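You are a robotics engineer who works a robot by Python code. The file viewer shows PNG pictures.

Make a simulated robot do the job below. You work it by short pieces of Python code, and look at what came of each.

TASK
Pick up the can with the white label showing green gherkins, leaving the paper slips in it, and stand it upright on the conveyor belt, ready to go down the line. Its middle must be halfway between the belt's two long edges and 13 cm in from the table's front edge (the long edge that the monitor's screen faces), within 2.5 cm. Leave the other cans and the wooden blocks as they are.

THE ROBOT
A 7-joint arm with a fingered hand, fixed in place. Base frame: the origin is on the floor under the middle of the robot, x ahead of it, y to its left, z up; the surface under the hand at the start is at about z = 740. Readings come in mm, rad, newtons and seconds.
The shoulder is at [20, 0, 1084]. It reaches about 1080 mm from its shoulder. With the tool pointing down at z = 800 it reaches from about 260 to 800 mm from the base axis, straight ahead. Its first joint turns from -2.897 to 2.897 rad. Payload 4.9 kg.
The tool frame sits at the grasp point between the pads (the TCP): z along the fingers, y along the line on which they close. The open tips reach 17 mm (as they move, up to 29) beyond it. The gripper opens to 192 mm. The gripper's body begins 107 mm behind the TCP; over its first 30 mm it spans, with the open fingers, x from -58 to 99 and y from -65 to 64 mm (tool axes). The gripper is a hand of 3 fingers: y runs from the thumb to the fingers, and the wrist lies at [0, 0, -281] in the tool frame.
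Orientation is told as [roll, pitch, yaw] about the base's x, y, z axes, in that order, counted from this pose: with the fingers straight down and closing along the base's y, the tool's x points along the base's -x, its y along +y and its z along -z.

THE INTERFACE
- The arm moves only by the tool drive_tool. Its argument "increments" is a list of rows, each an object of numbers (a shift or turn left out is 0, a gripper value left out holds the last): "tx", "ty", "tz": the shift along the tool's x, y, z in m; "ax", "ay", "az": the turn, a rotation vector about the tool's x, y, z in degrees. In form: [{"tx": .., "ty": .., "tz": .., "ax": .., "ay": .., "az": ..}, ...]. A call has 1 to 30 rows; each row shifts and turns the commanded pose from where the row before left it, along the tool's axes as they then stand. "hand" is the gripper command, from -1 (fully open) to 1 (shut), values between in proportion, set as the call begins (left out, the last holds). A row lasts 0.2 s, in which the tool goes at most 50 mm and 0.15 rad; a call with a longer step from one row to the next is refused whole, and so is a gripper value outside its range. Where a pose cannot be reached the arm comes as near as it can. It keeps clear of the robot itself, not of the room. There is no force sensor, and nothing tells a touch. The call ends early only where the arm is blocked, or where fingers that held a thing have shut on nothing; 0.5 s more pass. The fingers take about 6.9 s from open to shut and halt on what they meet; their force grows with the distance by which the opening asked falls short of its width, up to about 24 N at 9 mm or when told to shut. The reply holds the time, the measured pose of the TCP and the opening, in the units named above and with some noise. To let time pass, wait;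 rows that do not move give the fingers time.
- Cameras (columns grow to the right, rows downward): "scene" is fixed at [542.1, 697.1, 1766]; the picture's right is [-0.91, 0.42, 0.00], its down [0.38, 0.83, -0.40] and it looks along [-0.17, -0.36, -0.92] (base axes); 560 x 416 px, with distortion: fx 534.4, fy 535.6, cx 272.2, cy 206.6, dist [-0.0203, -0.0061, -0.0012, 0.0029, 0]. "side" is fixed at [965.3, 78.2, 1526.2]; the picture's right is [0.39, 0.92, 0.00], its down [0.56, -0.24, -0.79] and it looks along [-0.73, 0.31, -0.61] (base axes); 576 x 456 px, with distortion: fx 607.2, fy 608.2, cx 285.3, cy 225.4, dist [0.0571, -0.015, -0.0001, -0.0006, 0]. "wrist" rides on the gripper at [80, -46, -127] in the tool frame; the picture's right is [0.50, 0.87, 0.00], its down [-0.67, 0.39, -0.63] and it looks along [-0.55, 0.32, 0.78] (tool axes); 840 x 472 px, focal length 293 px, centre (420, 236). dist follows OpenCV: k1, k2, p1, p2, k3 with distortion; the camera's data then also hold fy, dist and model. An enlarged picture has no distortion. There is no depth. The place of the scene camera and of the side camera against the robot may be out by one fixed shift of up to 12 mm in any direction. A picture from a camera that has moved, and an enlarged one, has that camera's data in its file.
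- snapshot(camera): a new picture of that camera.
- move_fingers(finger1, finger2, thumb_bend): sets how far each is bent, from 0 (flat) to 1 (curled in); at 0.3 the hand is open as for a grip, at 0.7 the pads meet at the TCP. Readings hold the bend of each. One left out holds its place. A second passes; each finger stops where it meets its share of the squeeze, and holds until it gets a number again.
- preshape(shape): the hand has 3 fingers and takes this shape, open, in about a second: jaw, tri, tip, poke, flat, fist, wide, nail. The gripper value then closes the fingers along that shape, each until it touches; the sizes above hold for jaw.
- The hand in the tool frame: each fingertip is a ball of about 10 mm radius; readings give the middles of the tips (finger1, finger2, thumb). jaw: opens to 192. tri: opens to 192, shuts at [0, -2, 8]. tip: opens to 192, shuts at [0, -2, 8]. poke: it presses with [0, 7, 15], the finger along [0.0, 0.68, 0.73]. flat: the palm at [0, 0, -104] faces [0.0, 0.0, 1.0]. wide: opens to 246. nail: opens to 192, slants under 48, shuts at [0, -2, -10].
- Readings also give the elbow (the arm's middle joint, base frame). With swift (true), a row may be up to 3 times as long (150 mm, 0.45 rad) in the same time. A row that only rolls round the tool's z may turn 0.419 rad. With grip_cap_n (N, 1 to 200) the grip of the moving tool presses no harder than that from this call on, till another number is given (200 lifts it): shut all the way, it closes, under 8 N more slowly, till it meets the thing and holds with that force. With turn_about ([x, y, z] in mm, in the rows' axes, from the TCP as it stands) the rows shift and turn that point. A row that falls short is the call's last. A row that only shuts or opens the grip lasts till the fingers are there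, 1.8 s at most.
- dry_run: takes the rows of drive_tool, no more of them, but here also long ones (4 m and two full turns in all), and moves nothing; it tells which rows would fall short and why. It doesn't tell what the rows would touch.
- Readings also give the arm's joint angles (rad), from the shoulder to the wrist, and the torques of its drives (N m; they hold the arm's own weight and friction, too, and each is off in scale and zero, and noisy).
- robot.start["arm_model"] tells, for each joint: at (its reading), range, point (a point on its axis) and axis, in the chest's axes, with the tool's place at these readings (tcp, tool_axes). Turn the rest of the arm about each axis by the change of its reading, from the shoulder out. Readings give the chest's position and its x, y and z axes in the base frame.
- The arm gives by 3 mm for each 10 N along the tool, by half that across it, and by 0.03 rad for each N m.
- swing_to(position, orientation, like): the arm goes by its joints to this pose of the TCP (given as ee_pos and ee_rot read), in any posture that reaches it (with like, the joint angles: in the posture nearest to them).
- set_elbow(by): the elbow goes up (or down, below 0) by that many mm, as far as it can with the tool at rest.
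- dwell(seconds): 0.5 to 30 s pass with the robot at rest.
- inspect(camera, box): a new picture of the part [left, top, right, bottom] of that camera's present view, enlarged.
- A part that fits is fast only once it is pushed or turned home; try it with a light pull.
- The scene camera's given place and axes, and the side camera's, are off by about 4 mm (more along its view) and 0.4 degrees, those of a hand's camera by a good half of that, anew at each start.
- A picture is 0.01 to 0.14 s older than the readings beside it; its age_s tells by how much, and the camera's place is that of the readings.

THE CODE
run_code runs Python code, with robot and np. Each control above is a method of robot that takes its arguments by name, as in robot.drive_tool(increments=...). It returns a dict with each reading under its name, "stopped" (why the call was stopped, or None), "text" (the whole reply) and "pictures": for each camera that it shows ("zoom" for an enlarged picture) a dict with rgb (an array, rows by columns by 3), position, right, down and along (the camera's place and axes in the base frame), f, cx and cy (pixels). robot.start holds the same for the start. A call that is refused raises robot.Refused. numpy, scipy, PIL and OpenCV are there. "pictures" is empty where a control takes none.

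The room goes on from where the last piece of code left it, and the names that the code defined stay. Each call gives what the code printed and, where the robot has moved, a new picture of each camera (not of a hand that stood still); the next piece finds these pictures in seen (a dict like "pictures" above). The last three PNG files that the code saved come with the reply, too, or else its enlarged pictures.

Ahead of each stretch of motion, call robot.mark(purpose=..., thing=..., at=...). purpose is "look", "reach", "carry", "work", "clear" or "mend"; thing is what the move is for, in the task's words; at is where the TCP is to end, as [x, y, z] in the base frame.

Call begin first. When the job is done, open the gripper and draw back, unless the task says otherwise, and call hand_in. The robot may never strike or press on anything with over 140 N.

Request:
begin()

```text
The code runs in /workdir/runs/start0.
time_s: 0.0
ee_pos: [597.9, 49.9, 1090.1]
ee_rot: [0.0, 0.0, 0.001]
finger_gap: 191.7
shape: jaw
bend: [0.3, 0.3, 0.3]
fingertips: [[90.4, 53.0, 7.7], [-90.5, 52.8, 8.4], [0.3, -106.6, 8.7]]
joint angles: [-0.204, 0.278, 0.112, 1.368, 0.0, 1.384, -1.368]
joint torques: [-0.57, -21.25, -16.21, -12.84, -1.5, -0.25, 0.01]
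elbow: [171.6, 33.0, 1410.1]
chest position: [0.5, -0.2, 1083.7]
chest axes: [[1.0, 0.0, -0.0001], [0.0, 1.0, 0.0], [0.0001, 0.0, 1.0]]
at 0 s; pictures: scene, wrist, side
```

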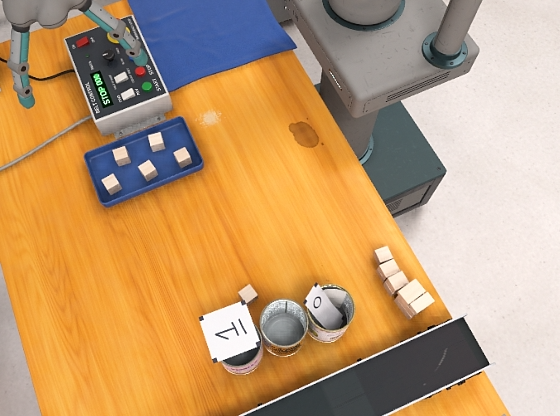

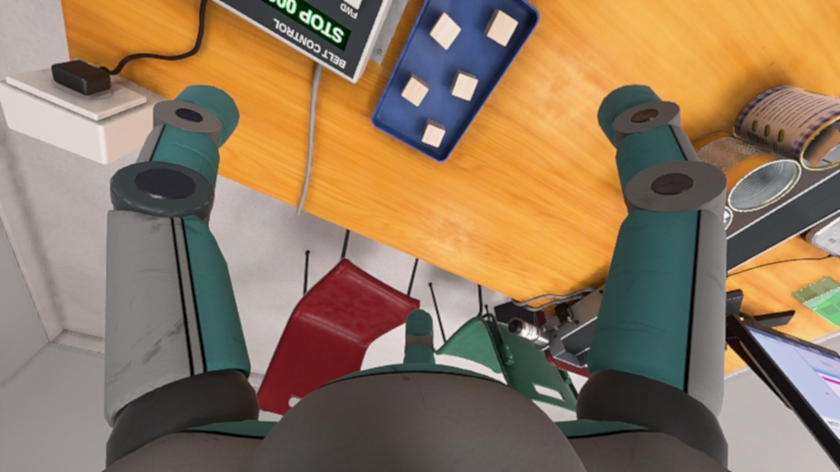

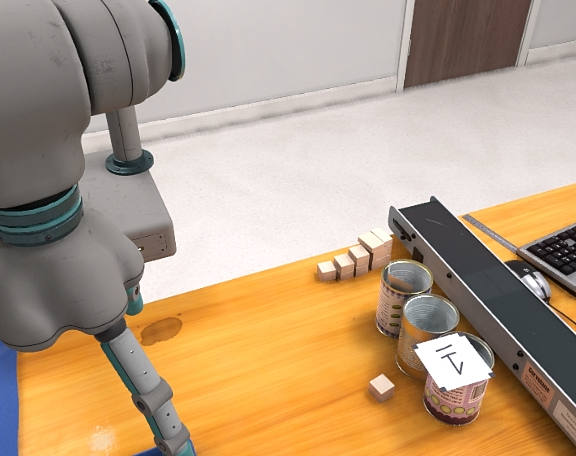

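```python
print(robot.start.keys())
print(robot.start["arm_model"])
for k,v in robot.start["pictures"].items():
    print(k,{a:b for a,b in v.items() if a!='rgb'})
r1=robot.inspect(camera="side",box=[360,240,510,440])
r2=robot.inspect(camera="scene",box=[190,260,370,395])
r3=robot.inspect(camera="wrist",box=[680,60,840,240])
```

```text
dict_keys(['stopped', 'text', 'time_s', 'ee_pos', 'ee_rot', 'finger_gap', 'shape', 'bend', 'fingertips', 'joint angles', 'joint torques', 'elbow', 'chest position', 'chest axes', 'pictures', 'arm_model'])
{'at': [-0.20333, 0.27786, 0.11153, 1.36816, 0.0, 1.38405, -1.36747], 'range': [[-2.86234, 2.86234], [-1.46608, 2.05949], [-0.45379, 1.65806], [0.03491, 2.56563], [-2.86234, 2.86234], [-2.00713, 2.00713], [-3.00197, 3.00197]], 'point': [[19.9, 0.0, -173.2], [19.9, 0.0, 0.2], [68.5, 10.0, 174.2], [171.6, 31.2, 326.5], [308.6, 59.5, 340.4], [598.0, 49.5, 287.2], [598.0, 49.5, 217.2]], 'axis': [[0.0001, 0.0, -1.0], [-0.202, 0.9794, 0.0], [-0.202, 0.9794, 0.0], [-0.202, 0.9794, 0.0], [0.9624, 0.1985, -0.1855], [-0.202, 0.9794, 0.0], [0.0001, 0.0, -1.0]], 'slides': [False, False, False, False, False, False, False], 'tcp': [598.1, 49.5, 6.1], 'tool_axes': [[-1.0, -0.0001, -0.0001], [-0.0001, 1.0, 0.0], [0.0001, 0.0, -1.0]]}
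scene {'position': array([ 542.1,  697.1, 1766. ]), 'right': array([-0.9093,  0.416 ,  0.    ]), 'down': array([ 0.3816,  0.8341, -0.3984]), 'along': array([-0.1658, -0.3623, -0.9172]), 'f': 534.4, 'cx': 272.2, 'cy': 206.6, 'fy': 535.6, 'dist': array([-0.0203, -0.0061, -0.0012,  0.0029,  0.    ]), 'model': 'radial', 'age_s': 0.1}
wrist {'position': array([ 517.2,    4.1, 1216.3]), 'right': array([-5.010e-01,  8.654e-01, -2.000e-04]), 'down': array([0.6708, 0.3884, 0.6318]), 'along': array([ 0.5468,  0.3165, -0.7751]), 'f': 293.4, 'cx': 420.0, 'cy': 236.0, 'age_s': 0.097}
side {'position': array([ 965.3,   78.2, 1526.2]), 'right': array([0.3895, 0.921 , 0.    ]), 'down': array([ 0.5627, -0.2379, -0.7917]), 'along': array([-0.7292,  0.3083, -0.6109]), 'f': 607.2, 'cx': 285.3, 'cy': 225.4, 'fy': 608.2, 'dist': array([ 0.0571, -0.015 , -0.0001, -0.0006,  0.    ]), 'model': 'radial', 'age_s': 0.108}
at 0 s; pictures: 002_zoom.png, 003_zoom.png, 004_zoom.png
```

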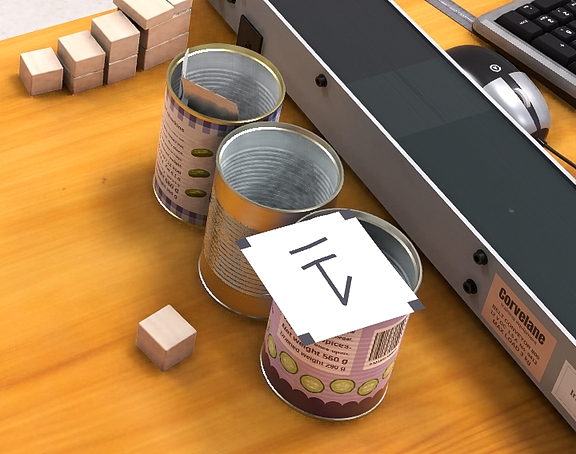

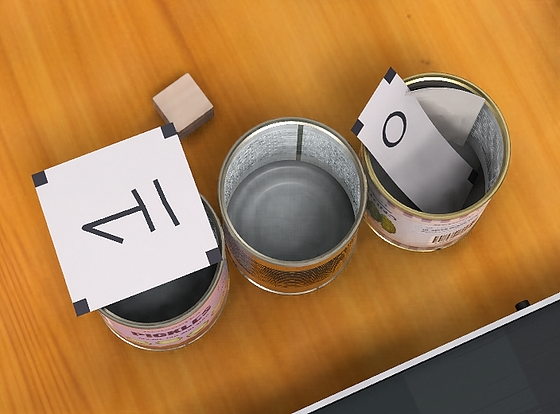

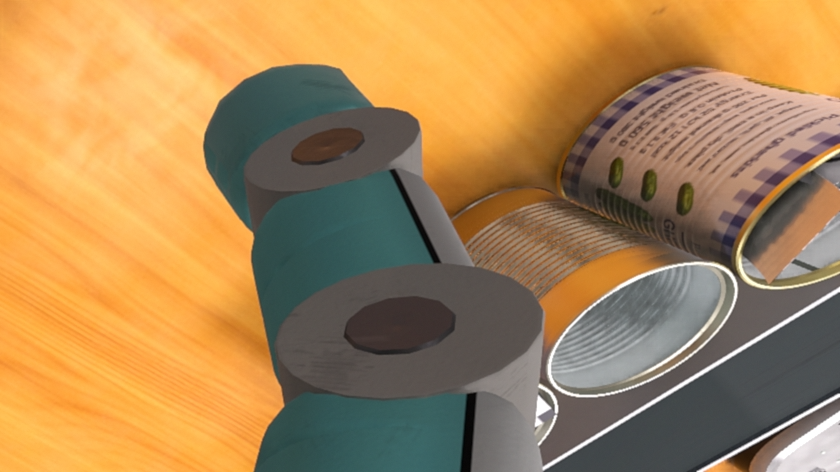

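```python
import cv2
from PIL import Image
P0=robot.start["pictures"]
def info(p): return {a:b for a,b in p.items() if a!='rgb'}
print(info(r1["pictures"]["zoom"])); print(info(r2["pictures"]["zoom"]));print(info(r3["pictures"]["zoom"]))
zs=robot.inspect(camera="side",box=[365,250,455,340])["pictures"]["zoom"]
zc=robot.inspect(camera="scene",box=[285,270,378,350])["pictures"]["zoom"]
zw=robot.inspect(camera="wrist",box=[700,200,840,472])["pictures"]["zoom"]
print(info(zs),zs['rgb'].shape);print(info(zc),zc['rgb'].shape)
```

```text
{'position': array([ 965.3,   78.2, 1526.2]), 'right': array([0.3895, 0.921 , 0.    ]), 'down': array([ 0.5627, -0.2379, -0.7917]), 'along': array([-0.7292,  0.3083, -0.6109]), 'f': 1392.1, 'cx': -53.1, 'cy': -33.3, 'age_s': 0.108}
{'position': array([ 542.1,  697.1, 1766. ]), 'right': array([-0.9093,  0.416 ,  0.    ]), 'down': array([ 0.3816,  0.8341, -0.3984]), 'along': array([-0.1658, -0.3623, -0.9172]), 'f': 1628.9, 'cx': 257.1, 'cy': -162.6, 'age_s': 0.1}
{'position': array([ 517.2,    4.1, 1216.3]), 'right': array([-5.010e-01,  8.654e-01, -2.000e-04]), 'down': array([0.6708, 0.3884, 0.6318]), 'along': array([ 0.5468,  0.3165, -0.7751]), 'f': 769.3, 'cx': -261.3, 'cy': 461.5, 'age_s': 0.097}
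{'position': array([ 965.3,   78.2, 1526.2]), 'right': array([0.3895, 0.921 , 0.    ]), 'down': array([ 0.5627, -0.2379, -0.7917]), 'along': array([-0.7292,  0.3083, -0.6109]), 'f': 3077.0, 'cx': -341.9, 'cy': -123.9, 'age_s': 0.108} (454, 576, 3)
{'position': array([ 542.1,  697.1, 1766. ]), 'right': array([-0.9093,  0.416 ,  0.    ]), 'down': array([ 0.3816,  0.8341, -0.3984]), 'along': array([-0.1658, -0.3623, -0.9172]), 'f': 2757.4, 'cx': -25.7, 'cy': -326.5, 'age_s': 0.1} (414, 560, 3)
at 0 s; pictures: 005_zoom.png, 006_zoom.png, 007_zoom.png
```

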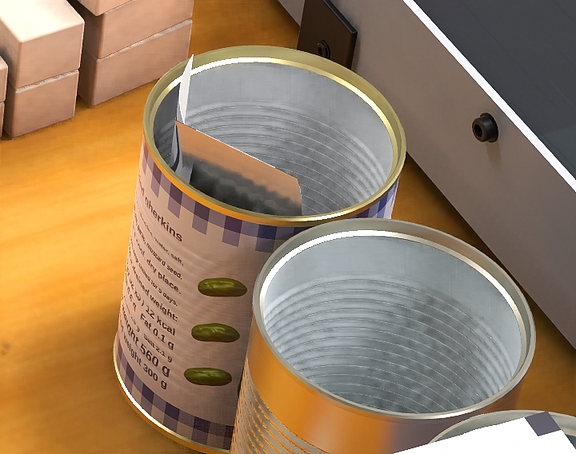

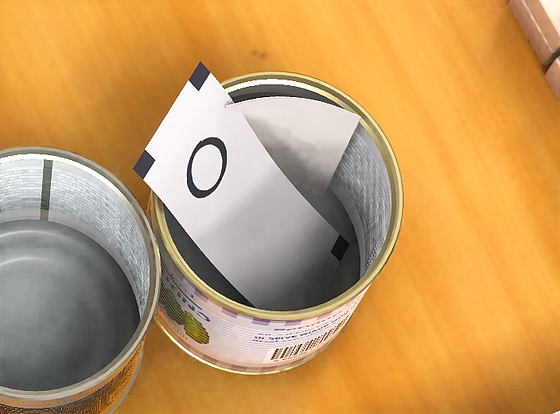

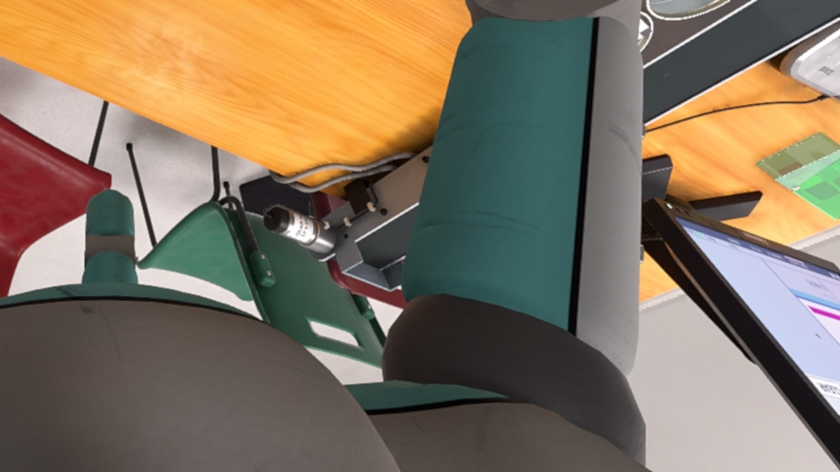

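```python
def ray(p,u,v):
    f=p['f']; fy=p.get('fy',f)
    if 'dist' in p:
        K=np.array([[f,0,p['cx']],[0,fy,p['cy']],[0,0,1]])
        x,y=cv2.undistortPoints(np.array([[[u,v]]],float),K,np.array(p['dist']))[0,0]
    else: x=(u-p['cx'])/f; y=(v-p['cy'])/fy
    d=x*np.array(p['right'])+y*np.array(p['down'])+np.array(p['along'])
    return np.array(p['position'],float),d/np.linalg.norm(d)
def onz(p,u,v,z):
    o,d=ray(p,u,v); return o+d*(z-o[2])/d[2]
def proj(p,X):
    X=np.atleast_2d(X)-np.array(p['position'])
    c=np.stack([X@p['right'],X@p['down'],X@p['along']],1)
    f=p['f']; fy=p.get('fy',f)
    K=np.array([[f,0,p['cx']],[0,fy,p['cy']],[0,0,1]])
    return cv2.projectPoints(c,np.zeros(3),np.zeros(3),K,np.array(p.get('dist',np.zeros(5))))[0][:,0]
def tri(*obs):
    A=np.zeros((3,3));b=np.zeros(3);R=[]
    for p,u,v in obs:
        o,d=ray(p,u,v);M=np.eye(3)-np.outer(d,d);A+=M;b+=M@o;R.append((o,M))
    X=np.linalg.solve(A,b)
    return X.round(1),[round(float(np.linalg.norm(M@(X-o))),1) for o,M in R]
from scipy.optimize import least_squares
def fitcirc(p,pts,z):
    Q=np.array([onz(p,u,v,z)[:2] for u,v in pts])
    r=least_squares(lambda a:np.linalg.norm(Q-a[:2],axis=1)-a[2],[*Q.mean(0),40])
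    return r.x.round(1),np.abs(r.fun).max().round(1)
rim_s=[(143,117),(160,76),(210,50),(260,45),(330,60),(385,100),(407,150),(390,195),(280,225),(220,214),(165,175)]
rim_c=[(280,71),(340,89),(385,135),(404,195),(390,255),(340,305),(280,320),(220,305),(175,265),(230,80)]
for z in [840,850,855,860,870]:
    print(z,fitcirc(zs,rim_s,z),fitcirc(zc,rim_c,z))
bot_s=[(113,360),(122,390),(145,420),(190,448)]
bot_c=[(160,328),(200,360),(260,376),(310,362)]
for z in [730,740,750]:
    print(z,fitcirc(zs,bot_s,z),fitcirc(zc,bot_c,z))
print('paper',tri((zs,193,54),(zc,202,61)),tri((zs,177,121),(zc,133,170)))
zb_s=robot.inspect(camera="side",box=[360,180,490,290])["pictures"]["zoom"]
zb_c=robot.inspect(camera="scene",box=[380,290,530,416])["pictures"]["zoom"]
zb_s2=robot.inspect(camera="side",box=[430,260,576,456])["pictures"]["zoom"]
```

```text
840 (array([352.6, 557.3,  43.8]), np.float64(1.1)) (array([361.2, 548.4,  42.5]), np.float64(0.6))
850 (array([361.6, 550.3,  43.1]), np.float64(1.1)) (array([363.2, 550. ,  42.1]), np.float64(0.6))
855 (array([366. , 546.8,  42.8]), np.float64(1.1)) (array([364.2, 550.8,  41.8]), np.float64(0.6))
860 (array([370.5, 543.3,  42.5]), np.float64(1.1)) (array([365.1, 551.6,  41.6]), np.float64(0.6))
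870 (array([379.4, 536.3,  41.8]), np.float64(1.0)) (array([367.1, 553.2,  41.2]), np.float64(0.6))
730 (array([353.8, 558.3,  44.1]), np.float64(0.1)) (array([359. , 547.4,  44.4]), np.float64(0.3))
740 (array([361.5, 552.3,  43.6]), np.float64(0.1)) (array([360.7, 548.9,  44. ]), np.float64(0.3))
750 (array([369.2, 546.3,  43. ]), np.float64(0.1)) (array([362.5, 550.3,  43.6]), np.float64(0.3))
paper (array([374.3, 508.9, 906. ]), [3.0, 3.0]) (array([392.6, 514.2, 881.2]), [20.9, 20.9])
at 0 s; pictures: 008_zoom.png, 009_zoom.png, 010_zoom.png
```

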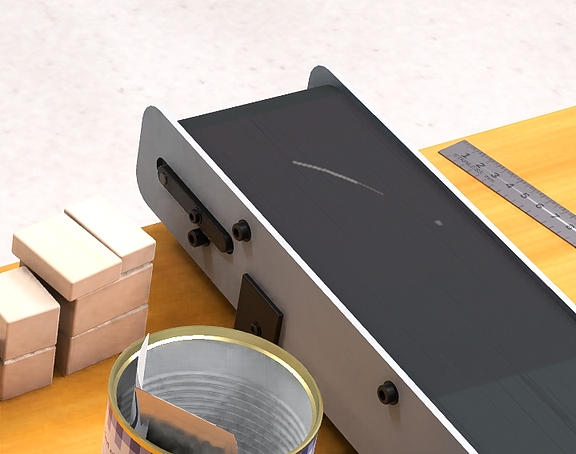

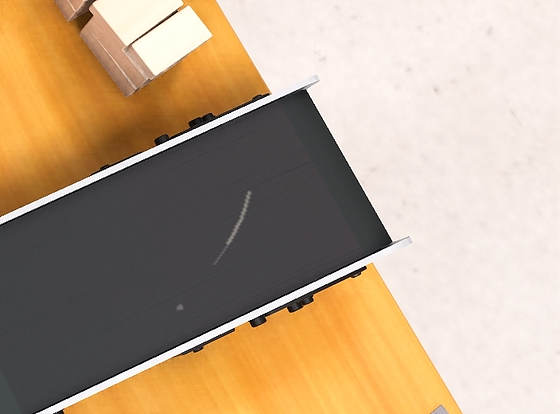

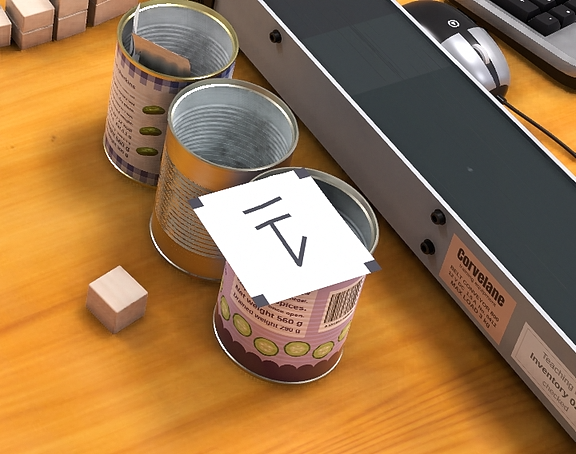

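```python
S=P0['side'];C=P0['scene'];W=P0['wrist']
print('dot',tri((zb_s,438,223),(zb_c,180,307)))
print('scr1',tri((zb_s,294,163),(zb_c,250,192)))
print('scr2',tri((zb_s,383,194),(zb_c,214,264)))
for z in [815,820,825,830,835]:
    print(z,'near rail side',[onz(zb_s,*q,z)[:2].round(1) for q in [(165,115),(470,452)]],'scene',[onz(zb_c,*q,z)[:2].round(1) for q in [(300,87),(2,221)]])
    print(z,'far rail side',[onz(zb_s,*q,z)[:2].round(1) for q in [(332,74),(574,310)]],'scene',[onz(zb_c,*q,z)[:2].round(1) for q in [(395,246),(52,411)]])
print('table edge scene',[onz(C,*q,740)[:2].round(1) for q in [(316,88),(380,198),(440,303),(505,410)]],[onz(zb_c,*q,740)[:2].round(1) for q in [(216,0),(270,93),(374,266),(461,413)]])
print('table edge side',[onz(S,*q,740)[:2].round(1) for q in [(145,302),(300,262),(575,184)]],[onz(zb_s,*q,740)[:2].round(1) for q in [(420,150),(575,107),(143,227),(0,267)]])
z1=r1["pictures"]["zoom"];z2=r2["pictures"]["zoom"];z3=r3["pictures"]["zoom"]
rim2_s=[(253,300),(275,250),(330,222),(380,218),(460,238),(520,290),(536,340),(515,390),(420,421),(330,398),(275,355)]
rim2_c=[(219,190),(240,140),(292,117),(345,140),(366,190),(345,242),(295,264),(240,243)]
for z in [845,851,857]: print(z,fitcirc(zs,rim2_s,z),fitcirc(z2,rim2_c,z))
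print('can3',fitcirc(z1,[(261,360),(280,400),(325,420),(370,410),(387,388)],740))
print('cube',tri((z1,166,328),(z2,183,98)))
print('blocks',tri((zb_s,72,286),(zb_c,131,43)),tri((zb_s,155,238),(zb_c,155,75)))
print([onz(C,*q,765)[:2].round(1) for q in [(383,253),(390,266),(398,279),(410,290)]])
```

```text
dot (array([272.5, 727.9, 818.2]), [0.1, 0.1])
scr1 (array([208.3, 693.2, 817.8]), [0.2, 0.2])
scr2 (array([245.4, 716.8, 818.8]), [0.1, 0.1])
815 near rail side [array([148.9, 660. ]), array([399.2, 652.8])] scene [array([152.2, 656.3]), array([335.1, 651. ])]
815 far rail side [array([151.2, 753.4]), array([343.1, 748.7])] scene [array([152.3, 748.8]), array([357.3, 744.4])]
820 near rail side [array([154.6, 655.9]), array([403.1, 648.8])] scene [array([154.2, 656.5]), array([336.2, 651.3])]
820 far rail side [array([156.9, 748.6]), array([347.4, 744. ])] scene [array([154.4, 748.5]), array([358.3, 744.1])]
825 near rail side [array([160.3, 651.8]), array([407.1, 644.7])] scene [array([156.3, 656.7]), array([337.3, 651.5])]
825 far rail side [array([162.6, 743.9]), array([351.8, 739.3])] scene [array([156.4, 748.3]), array([359.3, 743.9])]
830 near rail side [array([166.1, 647.7]), array([411.1, 640.7])] scene [array([158.3, 657. ]), array([338.4, 651.8])]
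830 far rail side [array([168.3, 739.1]), array([356.2, 734.6])] scene [array([158.5, 748. ]), array([360.2, 743.7])]
835 near rail side [array([171.8, 643.6]), array([415.1, 636.7])] scene [array([160.4, 657.2]), array([339.5, 652. ])]
835 far rail side [array([174.1, 734.4]), array([360.6, 729.9])] scene [array([160.5, 747.7]), array([361.2, 743.4])]
table edge scene [array([140.3,  62.3]), array([142. , 368.4]), array([145.3, 612.9]), array([141.7, 830. ])] [array([138.9, 587.3]), array([139.5, 648.7]), array([138.6, 757.2]), array([138.6, 842.6])]
table edge side [array([137. , 151.9]), array([146.4, 455.8]), array([ 142.9, 1148. ])] [array([141.4, 827.6]), array([141.7, 926.6]), array([141.1, 661.4]), array([141.1, 580.5])]
845 (array([442.4, 543.7,  42.7]), np.float64(0.4)) (array([447.6, 538.3,  41.3]), np.float64(0.4))
851 (array([447. , 539.6,  42.3]), np.float64(0.4)) (array([448.2, 539.4,  41. ]), np.float64(0.4))
857 (array([451.6, 535.5,  41.9]), np.float64(0.4)) (array([448.8, 540.4,  40.8]), np.float64(0.4))
can3 (array([532.2, 536.2,  41.6]), np.float64(0.8))
cube (array([477.5, 444. , 763.3]), [0.2, 0.2])
blocks (array([204.3, 588.1, 770.2]), [5.8, 5.8]) (array([216.4, 616.2, 802.6]), [0.5, 0.5])
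[array([204.4, 482.8]), array([205. , 511.7]), array([203.9, 540.9]), array([193.9, 569.3])]
at 0 s; pictures: none, as the robot has not moved
```

```python
print(tri((zs,177,121),(zc,202,61)),tri((zs,300,180),(zc,133,170)),tri((zs,193,54),(zc,360,116)))
h1=robot.inspect(camera="side",box=[0,230,260,456])["pictures"]["zoom"]
h2=robot.inspect(camera="scene",box=[0,0,170,125])["pictures"]["zoom"]
from scipy.spatial.transform import Rotation as Rot
R0=np.diag([-1.,1,-1])
def Rof(rpy): return Rot.from_euler('xyz',rpy).as_matrix()@R0
st=robot.start
tips=np.array(st['ee_pos'])+np.array(st['fingertips'])@Rof(st['ee_rot']).T
print(tips); print(proj(h1,tips),proj(h2,tips),proj(W,tips))
print(proj(z3,[[447.5,539.5,851],[363,550,851]]))
rim2_w=[(547,368),(560,325),(610,283),(670,262),(715,262),(737,288),(722,335),(670,378),(600,397),(560,390)]
for z in [841,851,861]: print(z,fitcirc(z3,rim2_w,z))
h3=robot.inspect(camera="wrist",box=[340,0,560,180])["pictures"]["zoom"]
```

```text
(array([371.4, 505.1, 879.3]), [0.1, 0.1]) (array([407.5, 527.7, 876.9]), [0.3, 0.3]) (array([327.7, 539.6, 860.1]), [0.5, 0.5])
[[ 507.44704521  102.80957352 1082.4       ]
 [ 688.34715476  102.79047358 1081.7       ]
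 [ 597.70660013  -56.7002467  1081.4       ]]
[[277.99515786 167.43405552]
 [372.8285407  477.87248504]
 [-70.27547458 429.42976173]] [[451.90134318 193.29759366]
 [ 89.80792438 321.96936692]
 [186.48694555  27.04807037]] [[624.36219007 116.55041115]
 [419.60170785 323.19085643]
 [209.20686947 111.59569872]]
[[663.61305284 332.3165041 ]
 [876.79610439 208.50721761]]
841 (array([452.5, 543.1,  44.9]), np.float64(4.4))
851 (array([454.2, 528.7,  43.7]), np.float64(4.2))
861 (array([455.9, 514.3,  42.5]), np.float64(4.1))
at 0 s; pictures: 011_zoom.png, 012_zoom.png, 013_zoom.png
```

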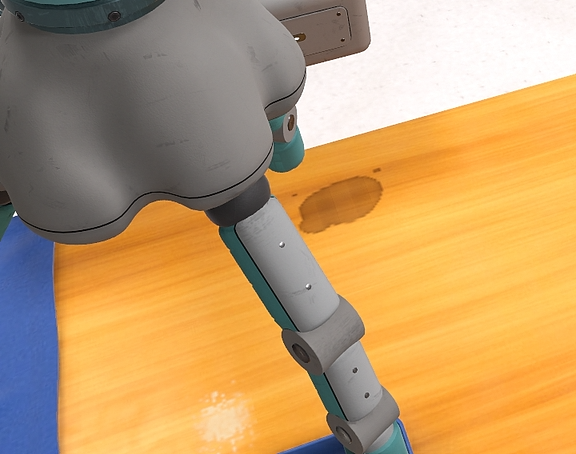

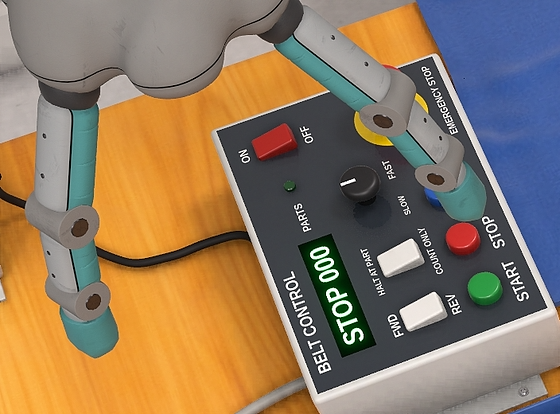

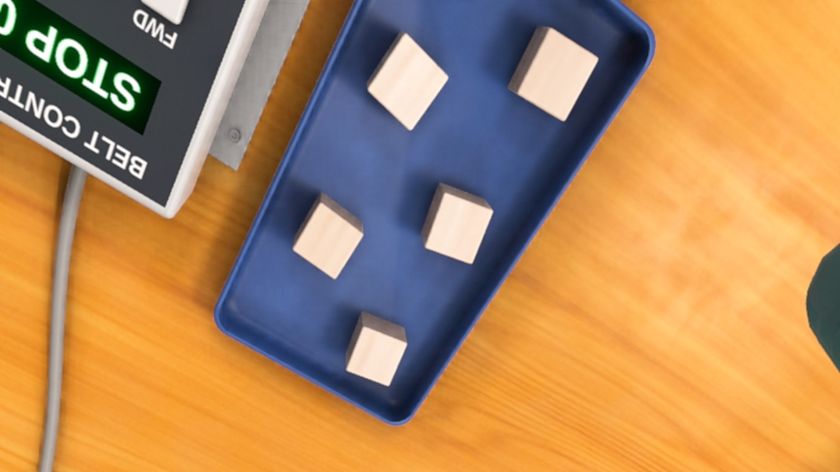

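```python
print(tri((h1,287,152),(h2,465,198)), tips[0])
print(onz(h2,91,332,1082),tips[1])
h4=robot.inspect(camera="scene",box=[80,110,210,210])["pictures"]["zoom"]
# joints in finger plane (scene camera)
T=np.array(st['ee_pos']);Rr=Rof(st['ee_rot'])
def inplane(p,u,v,ang,off):
    e=Rr@np.array([np.cos(ang),np.sin(ang),0]); n=np.cross([0,0,1],e)
    o,d=ray(p,u,v); s=np.sign((o-T)@n)
    t=((T+s*off*n-o)@n)/(d@n); X=o+t*d-T
    return round(X@e,1),round(-X[2],1)
for q in [(672,184),(645,116)]: print('w f2',inplane(W,*q,np.radians(30),12))
for q in [(165,184),(187,115)]: print('w th',inplane(W,*q,np.radians(-90),12))
h5=robot.inspect(camera="scene",box=[110,20,170,80])["pictures"]["zoom"]
h6=robot.inspect(camera="side",box=[100,265,170,325])["pictures"]["zoom"]
```

```text
(array([ 502.1,  109.5, 1084.9]), [0.8, 0.8]) [ 507.44704521  102.80957352 1082.4       ]
[ 689.08905013  108.86199117 1082.        ] [ 688.34715476  102.79047358 1081.7       ]
w f2 (np.float64(86.4), np.float64(-55.9))
w f2 (np.float64(99.6), np.float64(-19.1))
w th (np.float64(86.0), np.float64(-55.5))
w th (np.float64(100.5), np.float64(-19.6))
at 0 s; pictures: 014_zoom.png, 015_zoom.png, 016_zoom.png
```

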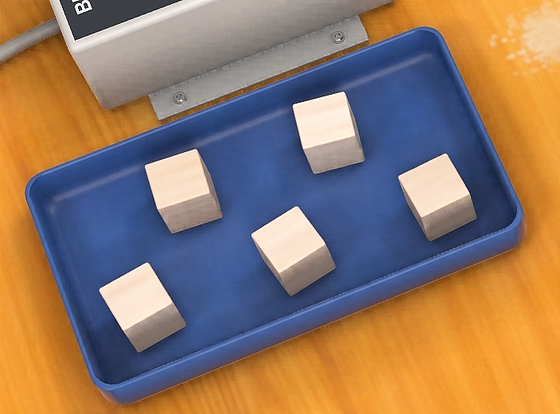

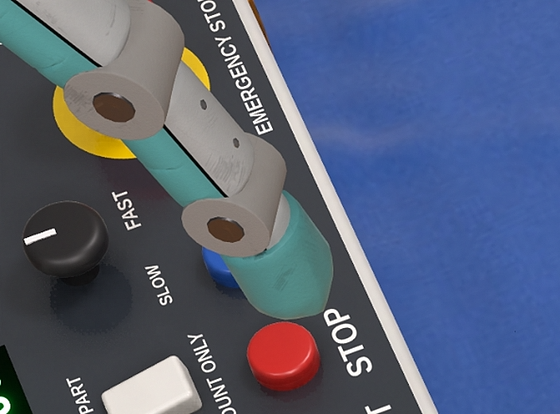

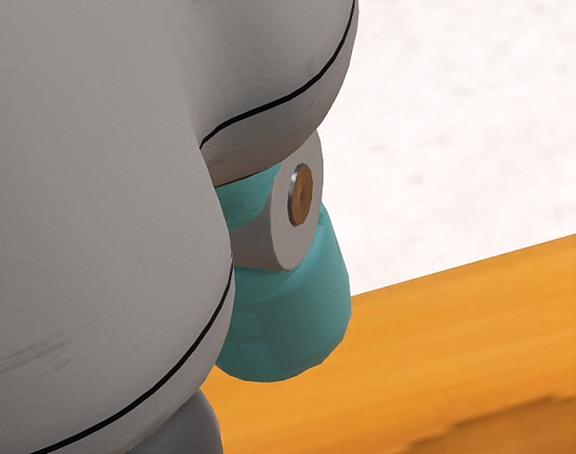

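```python
def rows_from(poses,p0,Rs):
    rows=[];p=np.array(p0,float);R=Rs
    for q,Q in poses:
        t=R.T@(np.array(q)-p)/1000; a=np.degrees(Rot.from_matrix(R.T@Q).as_rotvec())
        rows.append(dict(tx=float(t[0]),ty=float(t[1]),tz=float(t[2]),ax=float(a[0]),ay=float(a[1]),az=float(a[2])))
        p=np.array(q,float);R=Q
    return rows
def ease(n):
    t=np.arange(1,n+1)/n; return 0.5-0.5*np.cos(np.pi*t)
def line(p0,Ra,p1,Rb,n):
    rv=Rot.from_matrix(Ra.T@Rb).as_rotvec()
    return rows_from([(np.array(p0)+(np.array(p1)-np.array(p0))*s,Ra@Rot.from_rotvec(rv*s).as_matrix()) for s in ease(n)],p0,Ra)
cp=np.array([598.0,49.7,1090.0]);cR=Rof([0,0,0])
p1=np.array([367,544,940.]);R1=Rof([0,0,np.radians(23)])
rows=line(cp,cR,p1,R1,19)
d=robot.dry_run(increments=rows+rows_from([([367,544,830],R1),([367,544,950],R1),([274,694,950],R1),([274,694,908],R1)],p1,R1))
print(d['text'])
```

```text
every row is in reach
fingertips at the last pose, as now bent (base frame): [[170.0, 707.0, 900.0], [337.0, 778.0, 900.0], [316.0, 596.0, 900.0]]
at 0 s; pictures: scene, wrist, side
```

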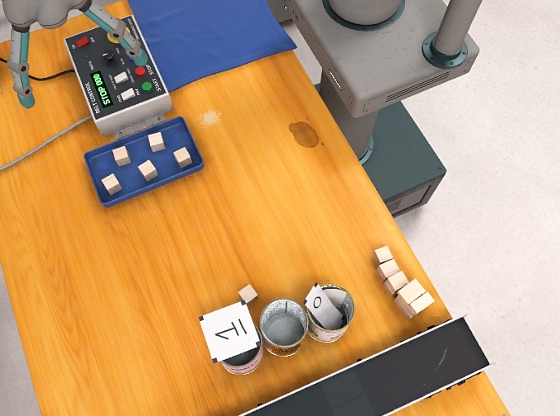

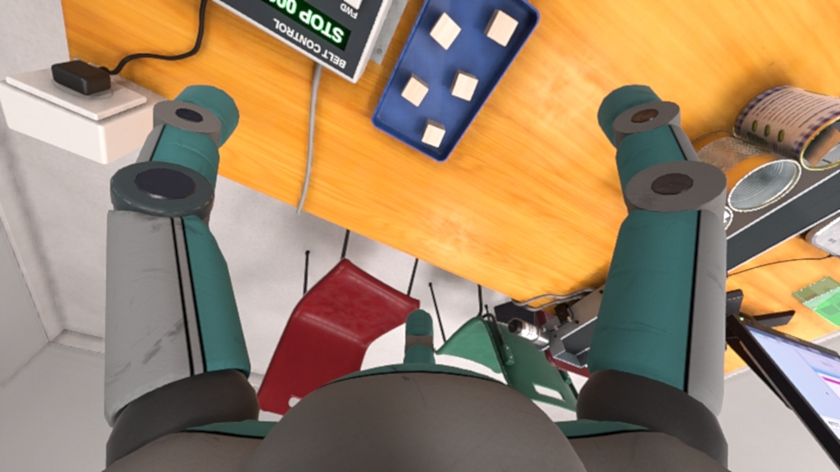

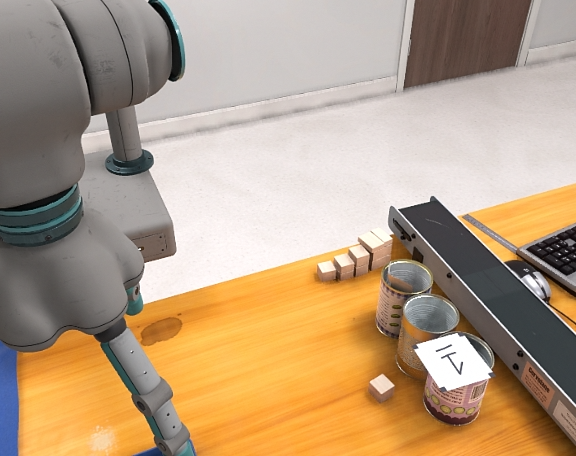

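```python
bs=robot.inspect(camera="side",box=[385,190,481,266])["pictures"]["zoom"]
bc=robot.inspect(camera="scene",box=[375,320,485,410])["pictures"]["zoom"]
robot.mark(purpose="reach",thing="can with the white label showing green gherkins",at=[367,544,830])
r=robot.drive_tool(increments=rows,hand=-0.33)
print(r['text']); cp,cR=p1,R1
```

```text
time_s: 4.3
ee_pos: [368.0, 544.1, 941.0]
ee_rot: [-0.003, -0.004, 0.404]
finger_gap: 125.4
shape: jaw
bend: [0.44, 0.44, 0.44]
fingertips: [[62.5, 35.8, 6.3], [-62.5, 35.2, 6.6], [-0.1, -73.9, 8.3]]
joint angles: [-1.11, 0.517, 0.208, 1.251, -0.005, 1.168, -0.864]
joint torques: [0.3, -25.85, -18.04, -11.5, -1.28, -0.19, 0.04]
elbow: [124.1, 216.0, 1350.7]
joints allow a turn about the tool's z of: [3.84, -2.094]
chest position: [0.4, -0.2, 1083.7]
chest axes: [[1.0, 0.0, 0.0], [0.0, 1.0, -0.0001], [0.0, 0.0001, 1.0]]
at 4 s; pictures: scene, wrist, side, 019_zoom.png, 020_zoom.png
```

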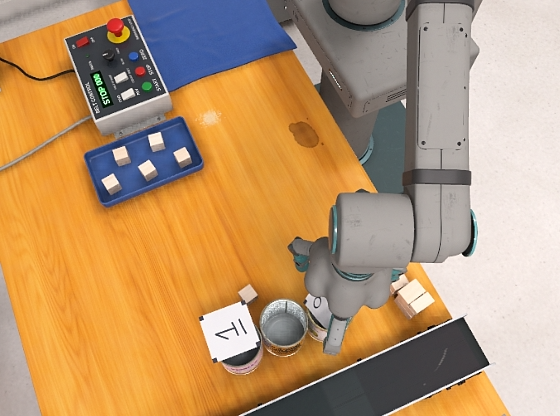

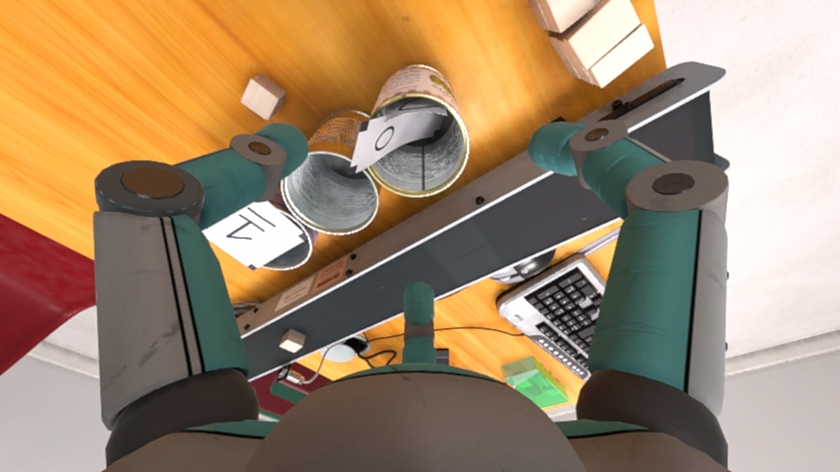

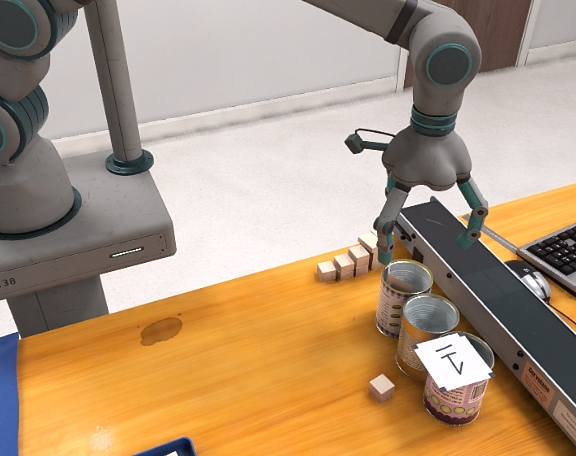

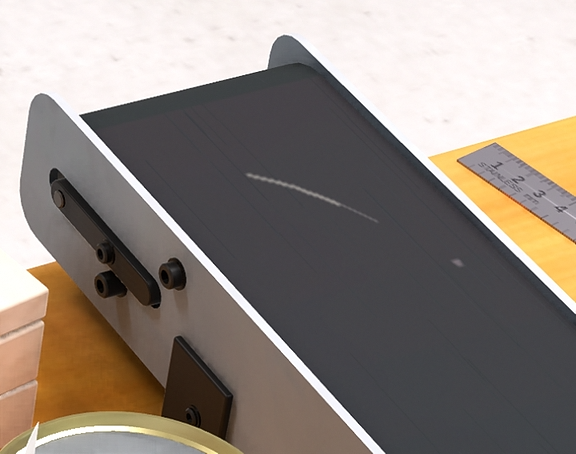

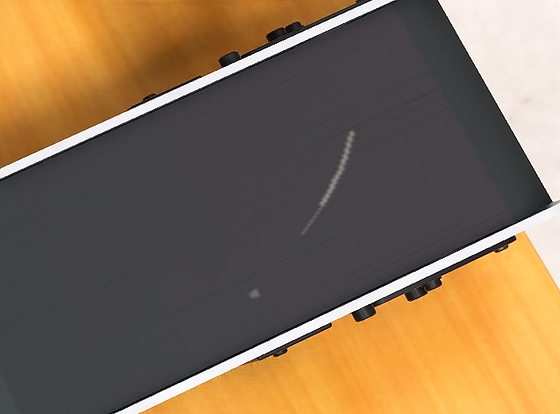

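```python
W1=seen['wrist']; st1=r
w1=robot.inspect(camera="wrist",box=[270,50,520,240])["pictures"]["zoom"]
w2=robot.inspect(camera="wrist",box=[450,20,750,270])["pictures"]["zoom"]
s1=robot.inspect(camera="side",box=[360,180,500,300])["pictures"]["zoom"]
print(info(w1),info(w2))
```

```text
{'position': array([ 311.1,  470.5, 1068.4]), 'right': array([-0.8011,  0.5986, -0.0062]), 'down': array([0.4608, 0.6233, 0.6319]), 'along': array([ 0.382 ,  0.5034, -0.775 ]), 'f': 728.9, 'cx': 482.1, 'cy': 462.1, 'age_s': 0.111} {'position': array([ 311.1,  470.5, 1068.4]), 'right': array([-0.8011,  0.5986, -0.0062]), 'down': array([0.4608, 0.6233, 0.6319]), 'along': array([ 0.382 ,  0.5034, -0.775 ]), 'f': 553.9, 'cx': 80.2, 'cy': 407.8, 'age_s': 0.111}
at 4 s; pictures: 023_zoom.png, 024_zoom.png, 025_zoom.png
```

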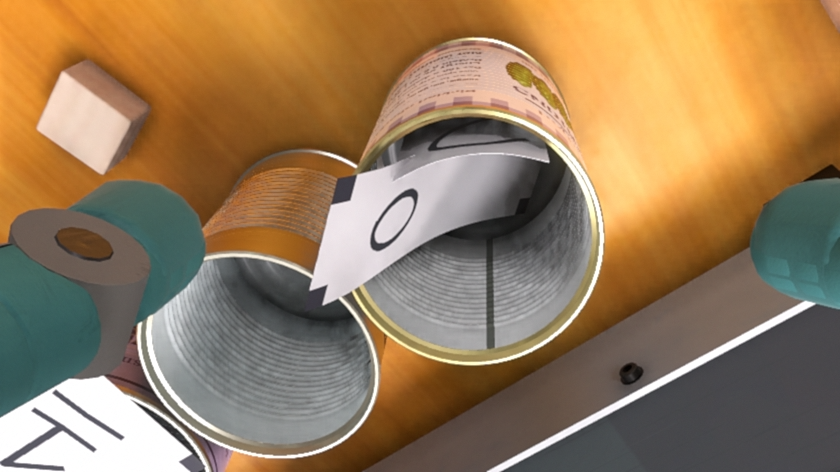

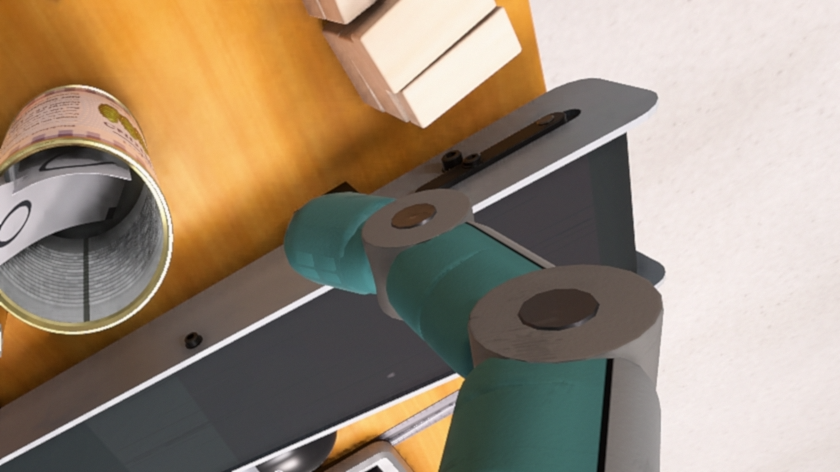

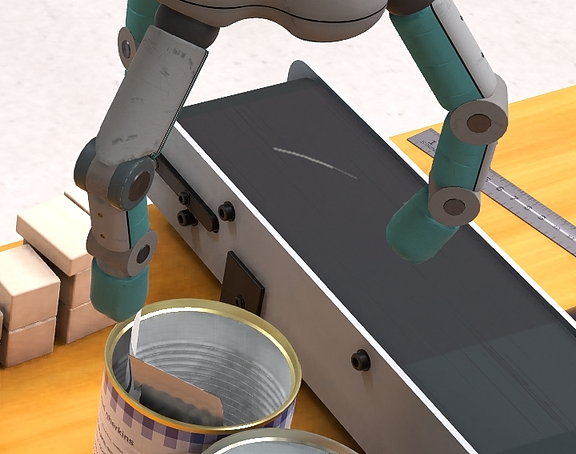

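```python
rim_w=[(465,107),(520,118),(570,155),(598,205),(605,250),(590,300),(545,346),(480,365),(420,356),(375,325),(375,145),(410,118)]
for z in [843,847,851,855]: print(z,fitcirc(w1,rim_w,z))
rim2_w1=[(138,330),(150,385),(200,432),(280,459),(345,440),(380,380),(370,335),(250,252),(300,267)]
for z in [843,847,851,855]: print(z,fitcirc(w1,rim2_w1,z))
# correspondences: fixed-camera 3D -> wrist px
corr=[((272.5,727.9,818.2),w2,(391,376)),((371.4,505.1,879.3),w1,(337,179)),((407.5,527.7,876.9),w1,(309,291)),((327.7,539.6,860.1),w1,(549,163)),((477.5,444,763.3),w1,(83,122))]
f=lambda s:np.concatenate([proj(p,np.array(X)+s)[0]-q for X,p,q in corr])
sol=least_squares(f,[0,0,0]);print(sol.x.round(1),sol.fun.round(1))
for z in [812,816,820]:
    print(z,'dot',onz(w2,391,376,z).round(1),'near',[onz(w2,*q,z+2)[:2].round(1) for q in [(600,141),(480,206),(325,289),(2,464)]],'far',[onz(w2,*q,z+2)[:2].round(1) for q in [(455,377),(250,464)]])
print('edge',onz(w2,529,0,738),onz(w2,546,90,738))
tips=np.array(st1['ee_pos'])+np.array(st1['fingertips'])@Rof(st1['ee_rot']).T
print(tips,proj(s1,tips))
print('rails scene',[onz(bc,*q,820)[:2].round(1) for q in [(0,168),(0,179),(200,76),(200,87),(108,413),(135,413),(400,275),(400,287)]])
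```

```text
843 (array([372.7, 544.4,  43. ]), np.float64(0.7))
847 (array([371.6, 543.1,  42.3]), np.float64(0.7))
851 (array([370.5, 541.8,  41.5]), np.float64(0.6))
855 (array([369.5, 540.5,  40.7]), np.float64(0.6))
843 (array([459.5, 533.4,  42.8]), np.float64(0.8))
847 (array([456.9, 532.3,  42.1]), np.float64(0.8))
851 (array([454.2, 531.2,  41.3]), np.float64(0.8))
855 (array([451.6, 530.1,  40.6]), np.float64(0.8))
[ 8.3 -7.5 -7.8] [-1.5 -5.5  3.  -4.2 -2.5 16.2 -2.9 -4.4  4.  -5.1]
812 dot [281.5 723.4 812. ] near [array([172.4, 649.8]), array([219.4, 649. ]), array([291.4, 647.2]), array([505.2, 643.2])] far [array([253.1, 743.5]), array([376.5, 738.2])]
816 dot [282.  719.4 816. ] near [array([174.6, 647. ]), array([220.8, 646.2]), array([291.7, 644.4]), array([502.2, 640.5])] far [array([254. , 739.2]), array([375.4, 734. ])]
820 dot [282.5 715.5 820. ] near [array([176.7, 644.2]), array([222.2, 643.4]), array([292. , 641.6]), array([499.1, 637.8])] far [array([254.9, 734.9]), array([374.4, 729.8])]
edge [150.21778551 610.99762541 738.        ] [150.32861851 658.19055166 738.        ]
[[296.49006081 552.4419838  934.34268044]
 [411.66344503 601.02696959 934.54448284]
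 [397.18136811 476.17867103 932.92220164]] [[149.24682741 123.99546211]
 [402.84932119 252.62992286]
 [113.32275097 313.62080775]]
rails scene [array([337.3, 648.8]), array([339.2, 652.4]), array([251. , 650.6]), array([253.1, 654.2]), array([343.2, 741.4]), array([334.3, 745.5]), array([220.6, 744.7]), array([222.9, 748.3])]
at 4 s; pictures: none, as the robot has not moved
```

```python
p2=np.array([371,543,824.])
robot.mark(purpose="reach",thing="can with the white label showing green gherkins",at=p2.tolist())
r=robot.drive_tool(increments=line(cp,cR,p2,cR,8))
print(r['text']); cp=p2
w3=robot.inspect(camera="wrist",box=[230,120,610,350])["pictures"]["zoom"]
s3=robot.inspect(camera="side",box=[330,220,500,370])["pictures"]["zoom"]
```

```text
time_s: 6.3
ee_pos: [371.5, 544.0, 824.8]
ee_rot: [-0.003, -0.004, 0.404]
finger_gap: 125.4
shape: jaw
bend: [0.44, 0.44, 0.44]
fingertips: [[62.5, 35.8, 6.3], [-62.5, 35.2, 6.6], [-0.1, -73.9, 8.3]]
joint angles: [-1.105, 0.625, 0.29, 1.257, -0.005, 0.972, -0.869]
joint torques: [0.0, -27.22, -17.85, -10.62, -1.4, -0.26, 0.11]
elbow: [143.8, 244.4, 1309.2]
joints allow a turn about the tool's z of: [3.84, -2.094]
chest position: [0.4, -0.2, 1083.7]
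chest axes: [[1.0, 0.0, 0.0], [0.0, 1.0, -0.0001], [0.0, 0.0001, 1.0]]
at 6 s; pictures: scene, wrist, side, 027_zoom.png, 028_zoom.png
```

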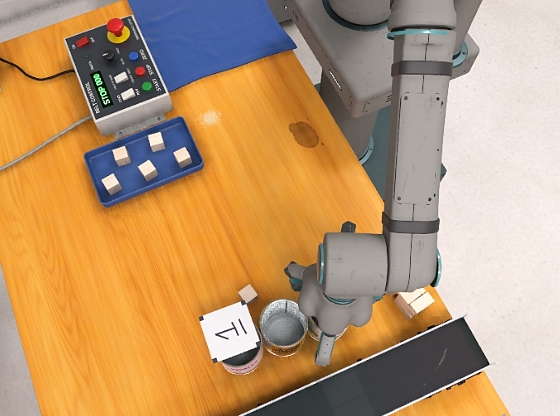

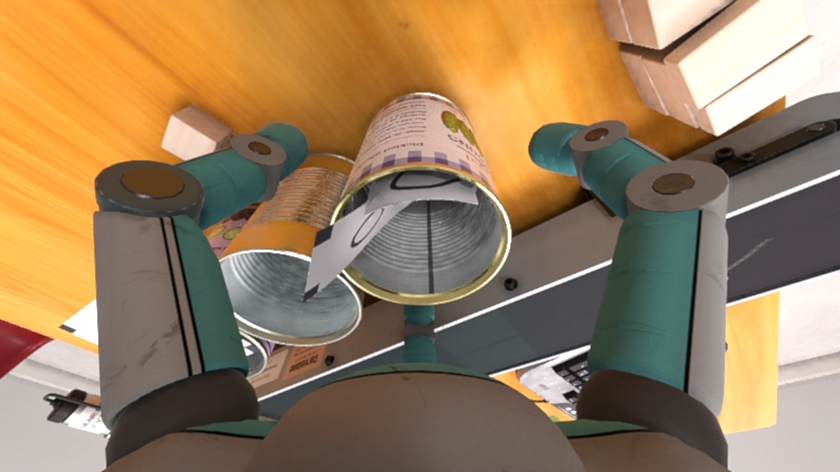

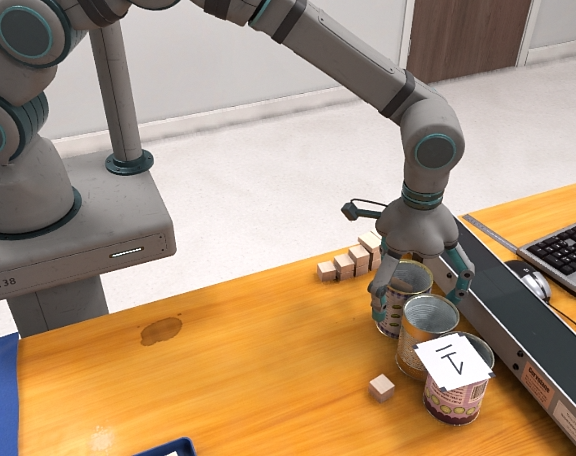

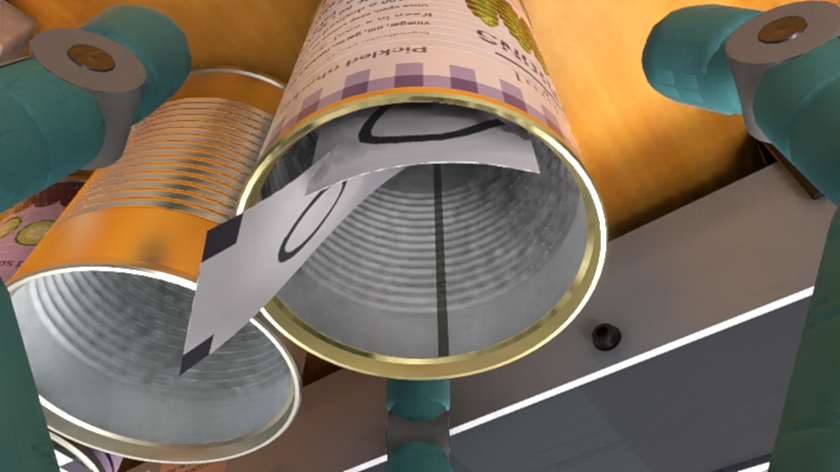

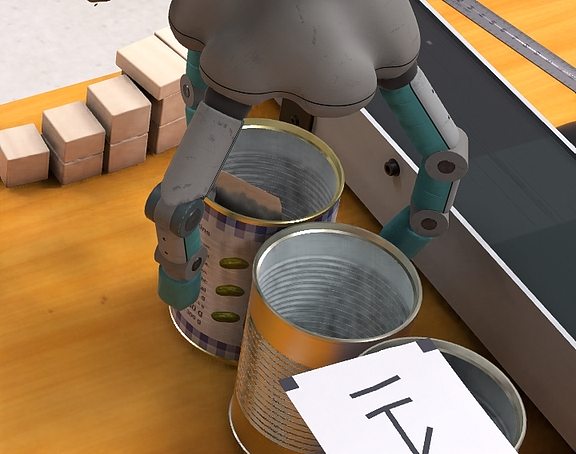

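```python
rim_w3=[(415,89),(500,102),(570,150),(603,205),(607,245),(585,305),(520,360),(430,380),(340,368),(280,330),(250,175),(290,130),(350,99)]
for z in [845,847,849]: print(z,fitcirc(w3,rim_w3,z))
print('bolt',tri((w1,630,373),(w3,607,337)),tri((w1,630,373),(w3,607,337),))
W3=seen['wrist']; st3=r
c,_=fitcirc(w3,rim_w3,847)
if np.linalg.norm(c[:2]-np.array(r['ee_pos'][:2]))<3.5:
    r=robot.drive_tool(increments=[{}],hand=1,grip_cap_n=12)
    print(r['text'])
    w4=robot.inspect(camera="wrist",box=[230,120,610,350])["pictures"]["zoom"]
    s4=robot.inspect(camera="side",box=[330,220,500,370])["pictures"]["zoom"]
```

```text
845 (array([372. , 545.3,  44.1]), np.float64(0.7))
847 (array([371. , 543.8,  43.2]), np.float64(0.7))
849 (array([369.9, 542.4,  42.4]), np.float64(0.7))
bolt (array([359.8, 637. , 809.6]), [0.8, 0.8]) (array([359.8, 637. , 809.6]), [0.8, 0.8])
time_s: 8.9
ee_pos: [371.3, 543.9, 824.8]
ee_rot: [-0.003, -0.004, 0.404]
finger_gap: 77.1
shape: jaw
bend: [0.53, 0.54, 0.54]
fingertips: [[43.4, 25.1, 7.7], [-41.0, 24.1, 7.0], [0.5, -47.6, 6.8]]
joint angles: [-1.105, 0.623, 0.29, 1.257, -0.005, 0.97, -0.869]
joint torques: [0.34, -27.09, -17.98, -11.12, -1.43, -0.19, 0.03]
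elbow: [143.8, 244.4, 1309.2]
joints allow a turn about the tool's z of: [3.84, -2.094]
chest position: [0.4, -0.2, 1083.7]
chest axes: [[1.0, 0.0, 0.0], [0.0, 1.0, -0.0001], [0.0, 0.0001, 1.0]]
at 9 s; pictures: scene, wrist, side, 031_zoom.png, 032_zoom.png
```

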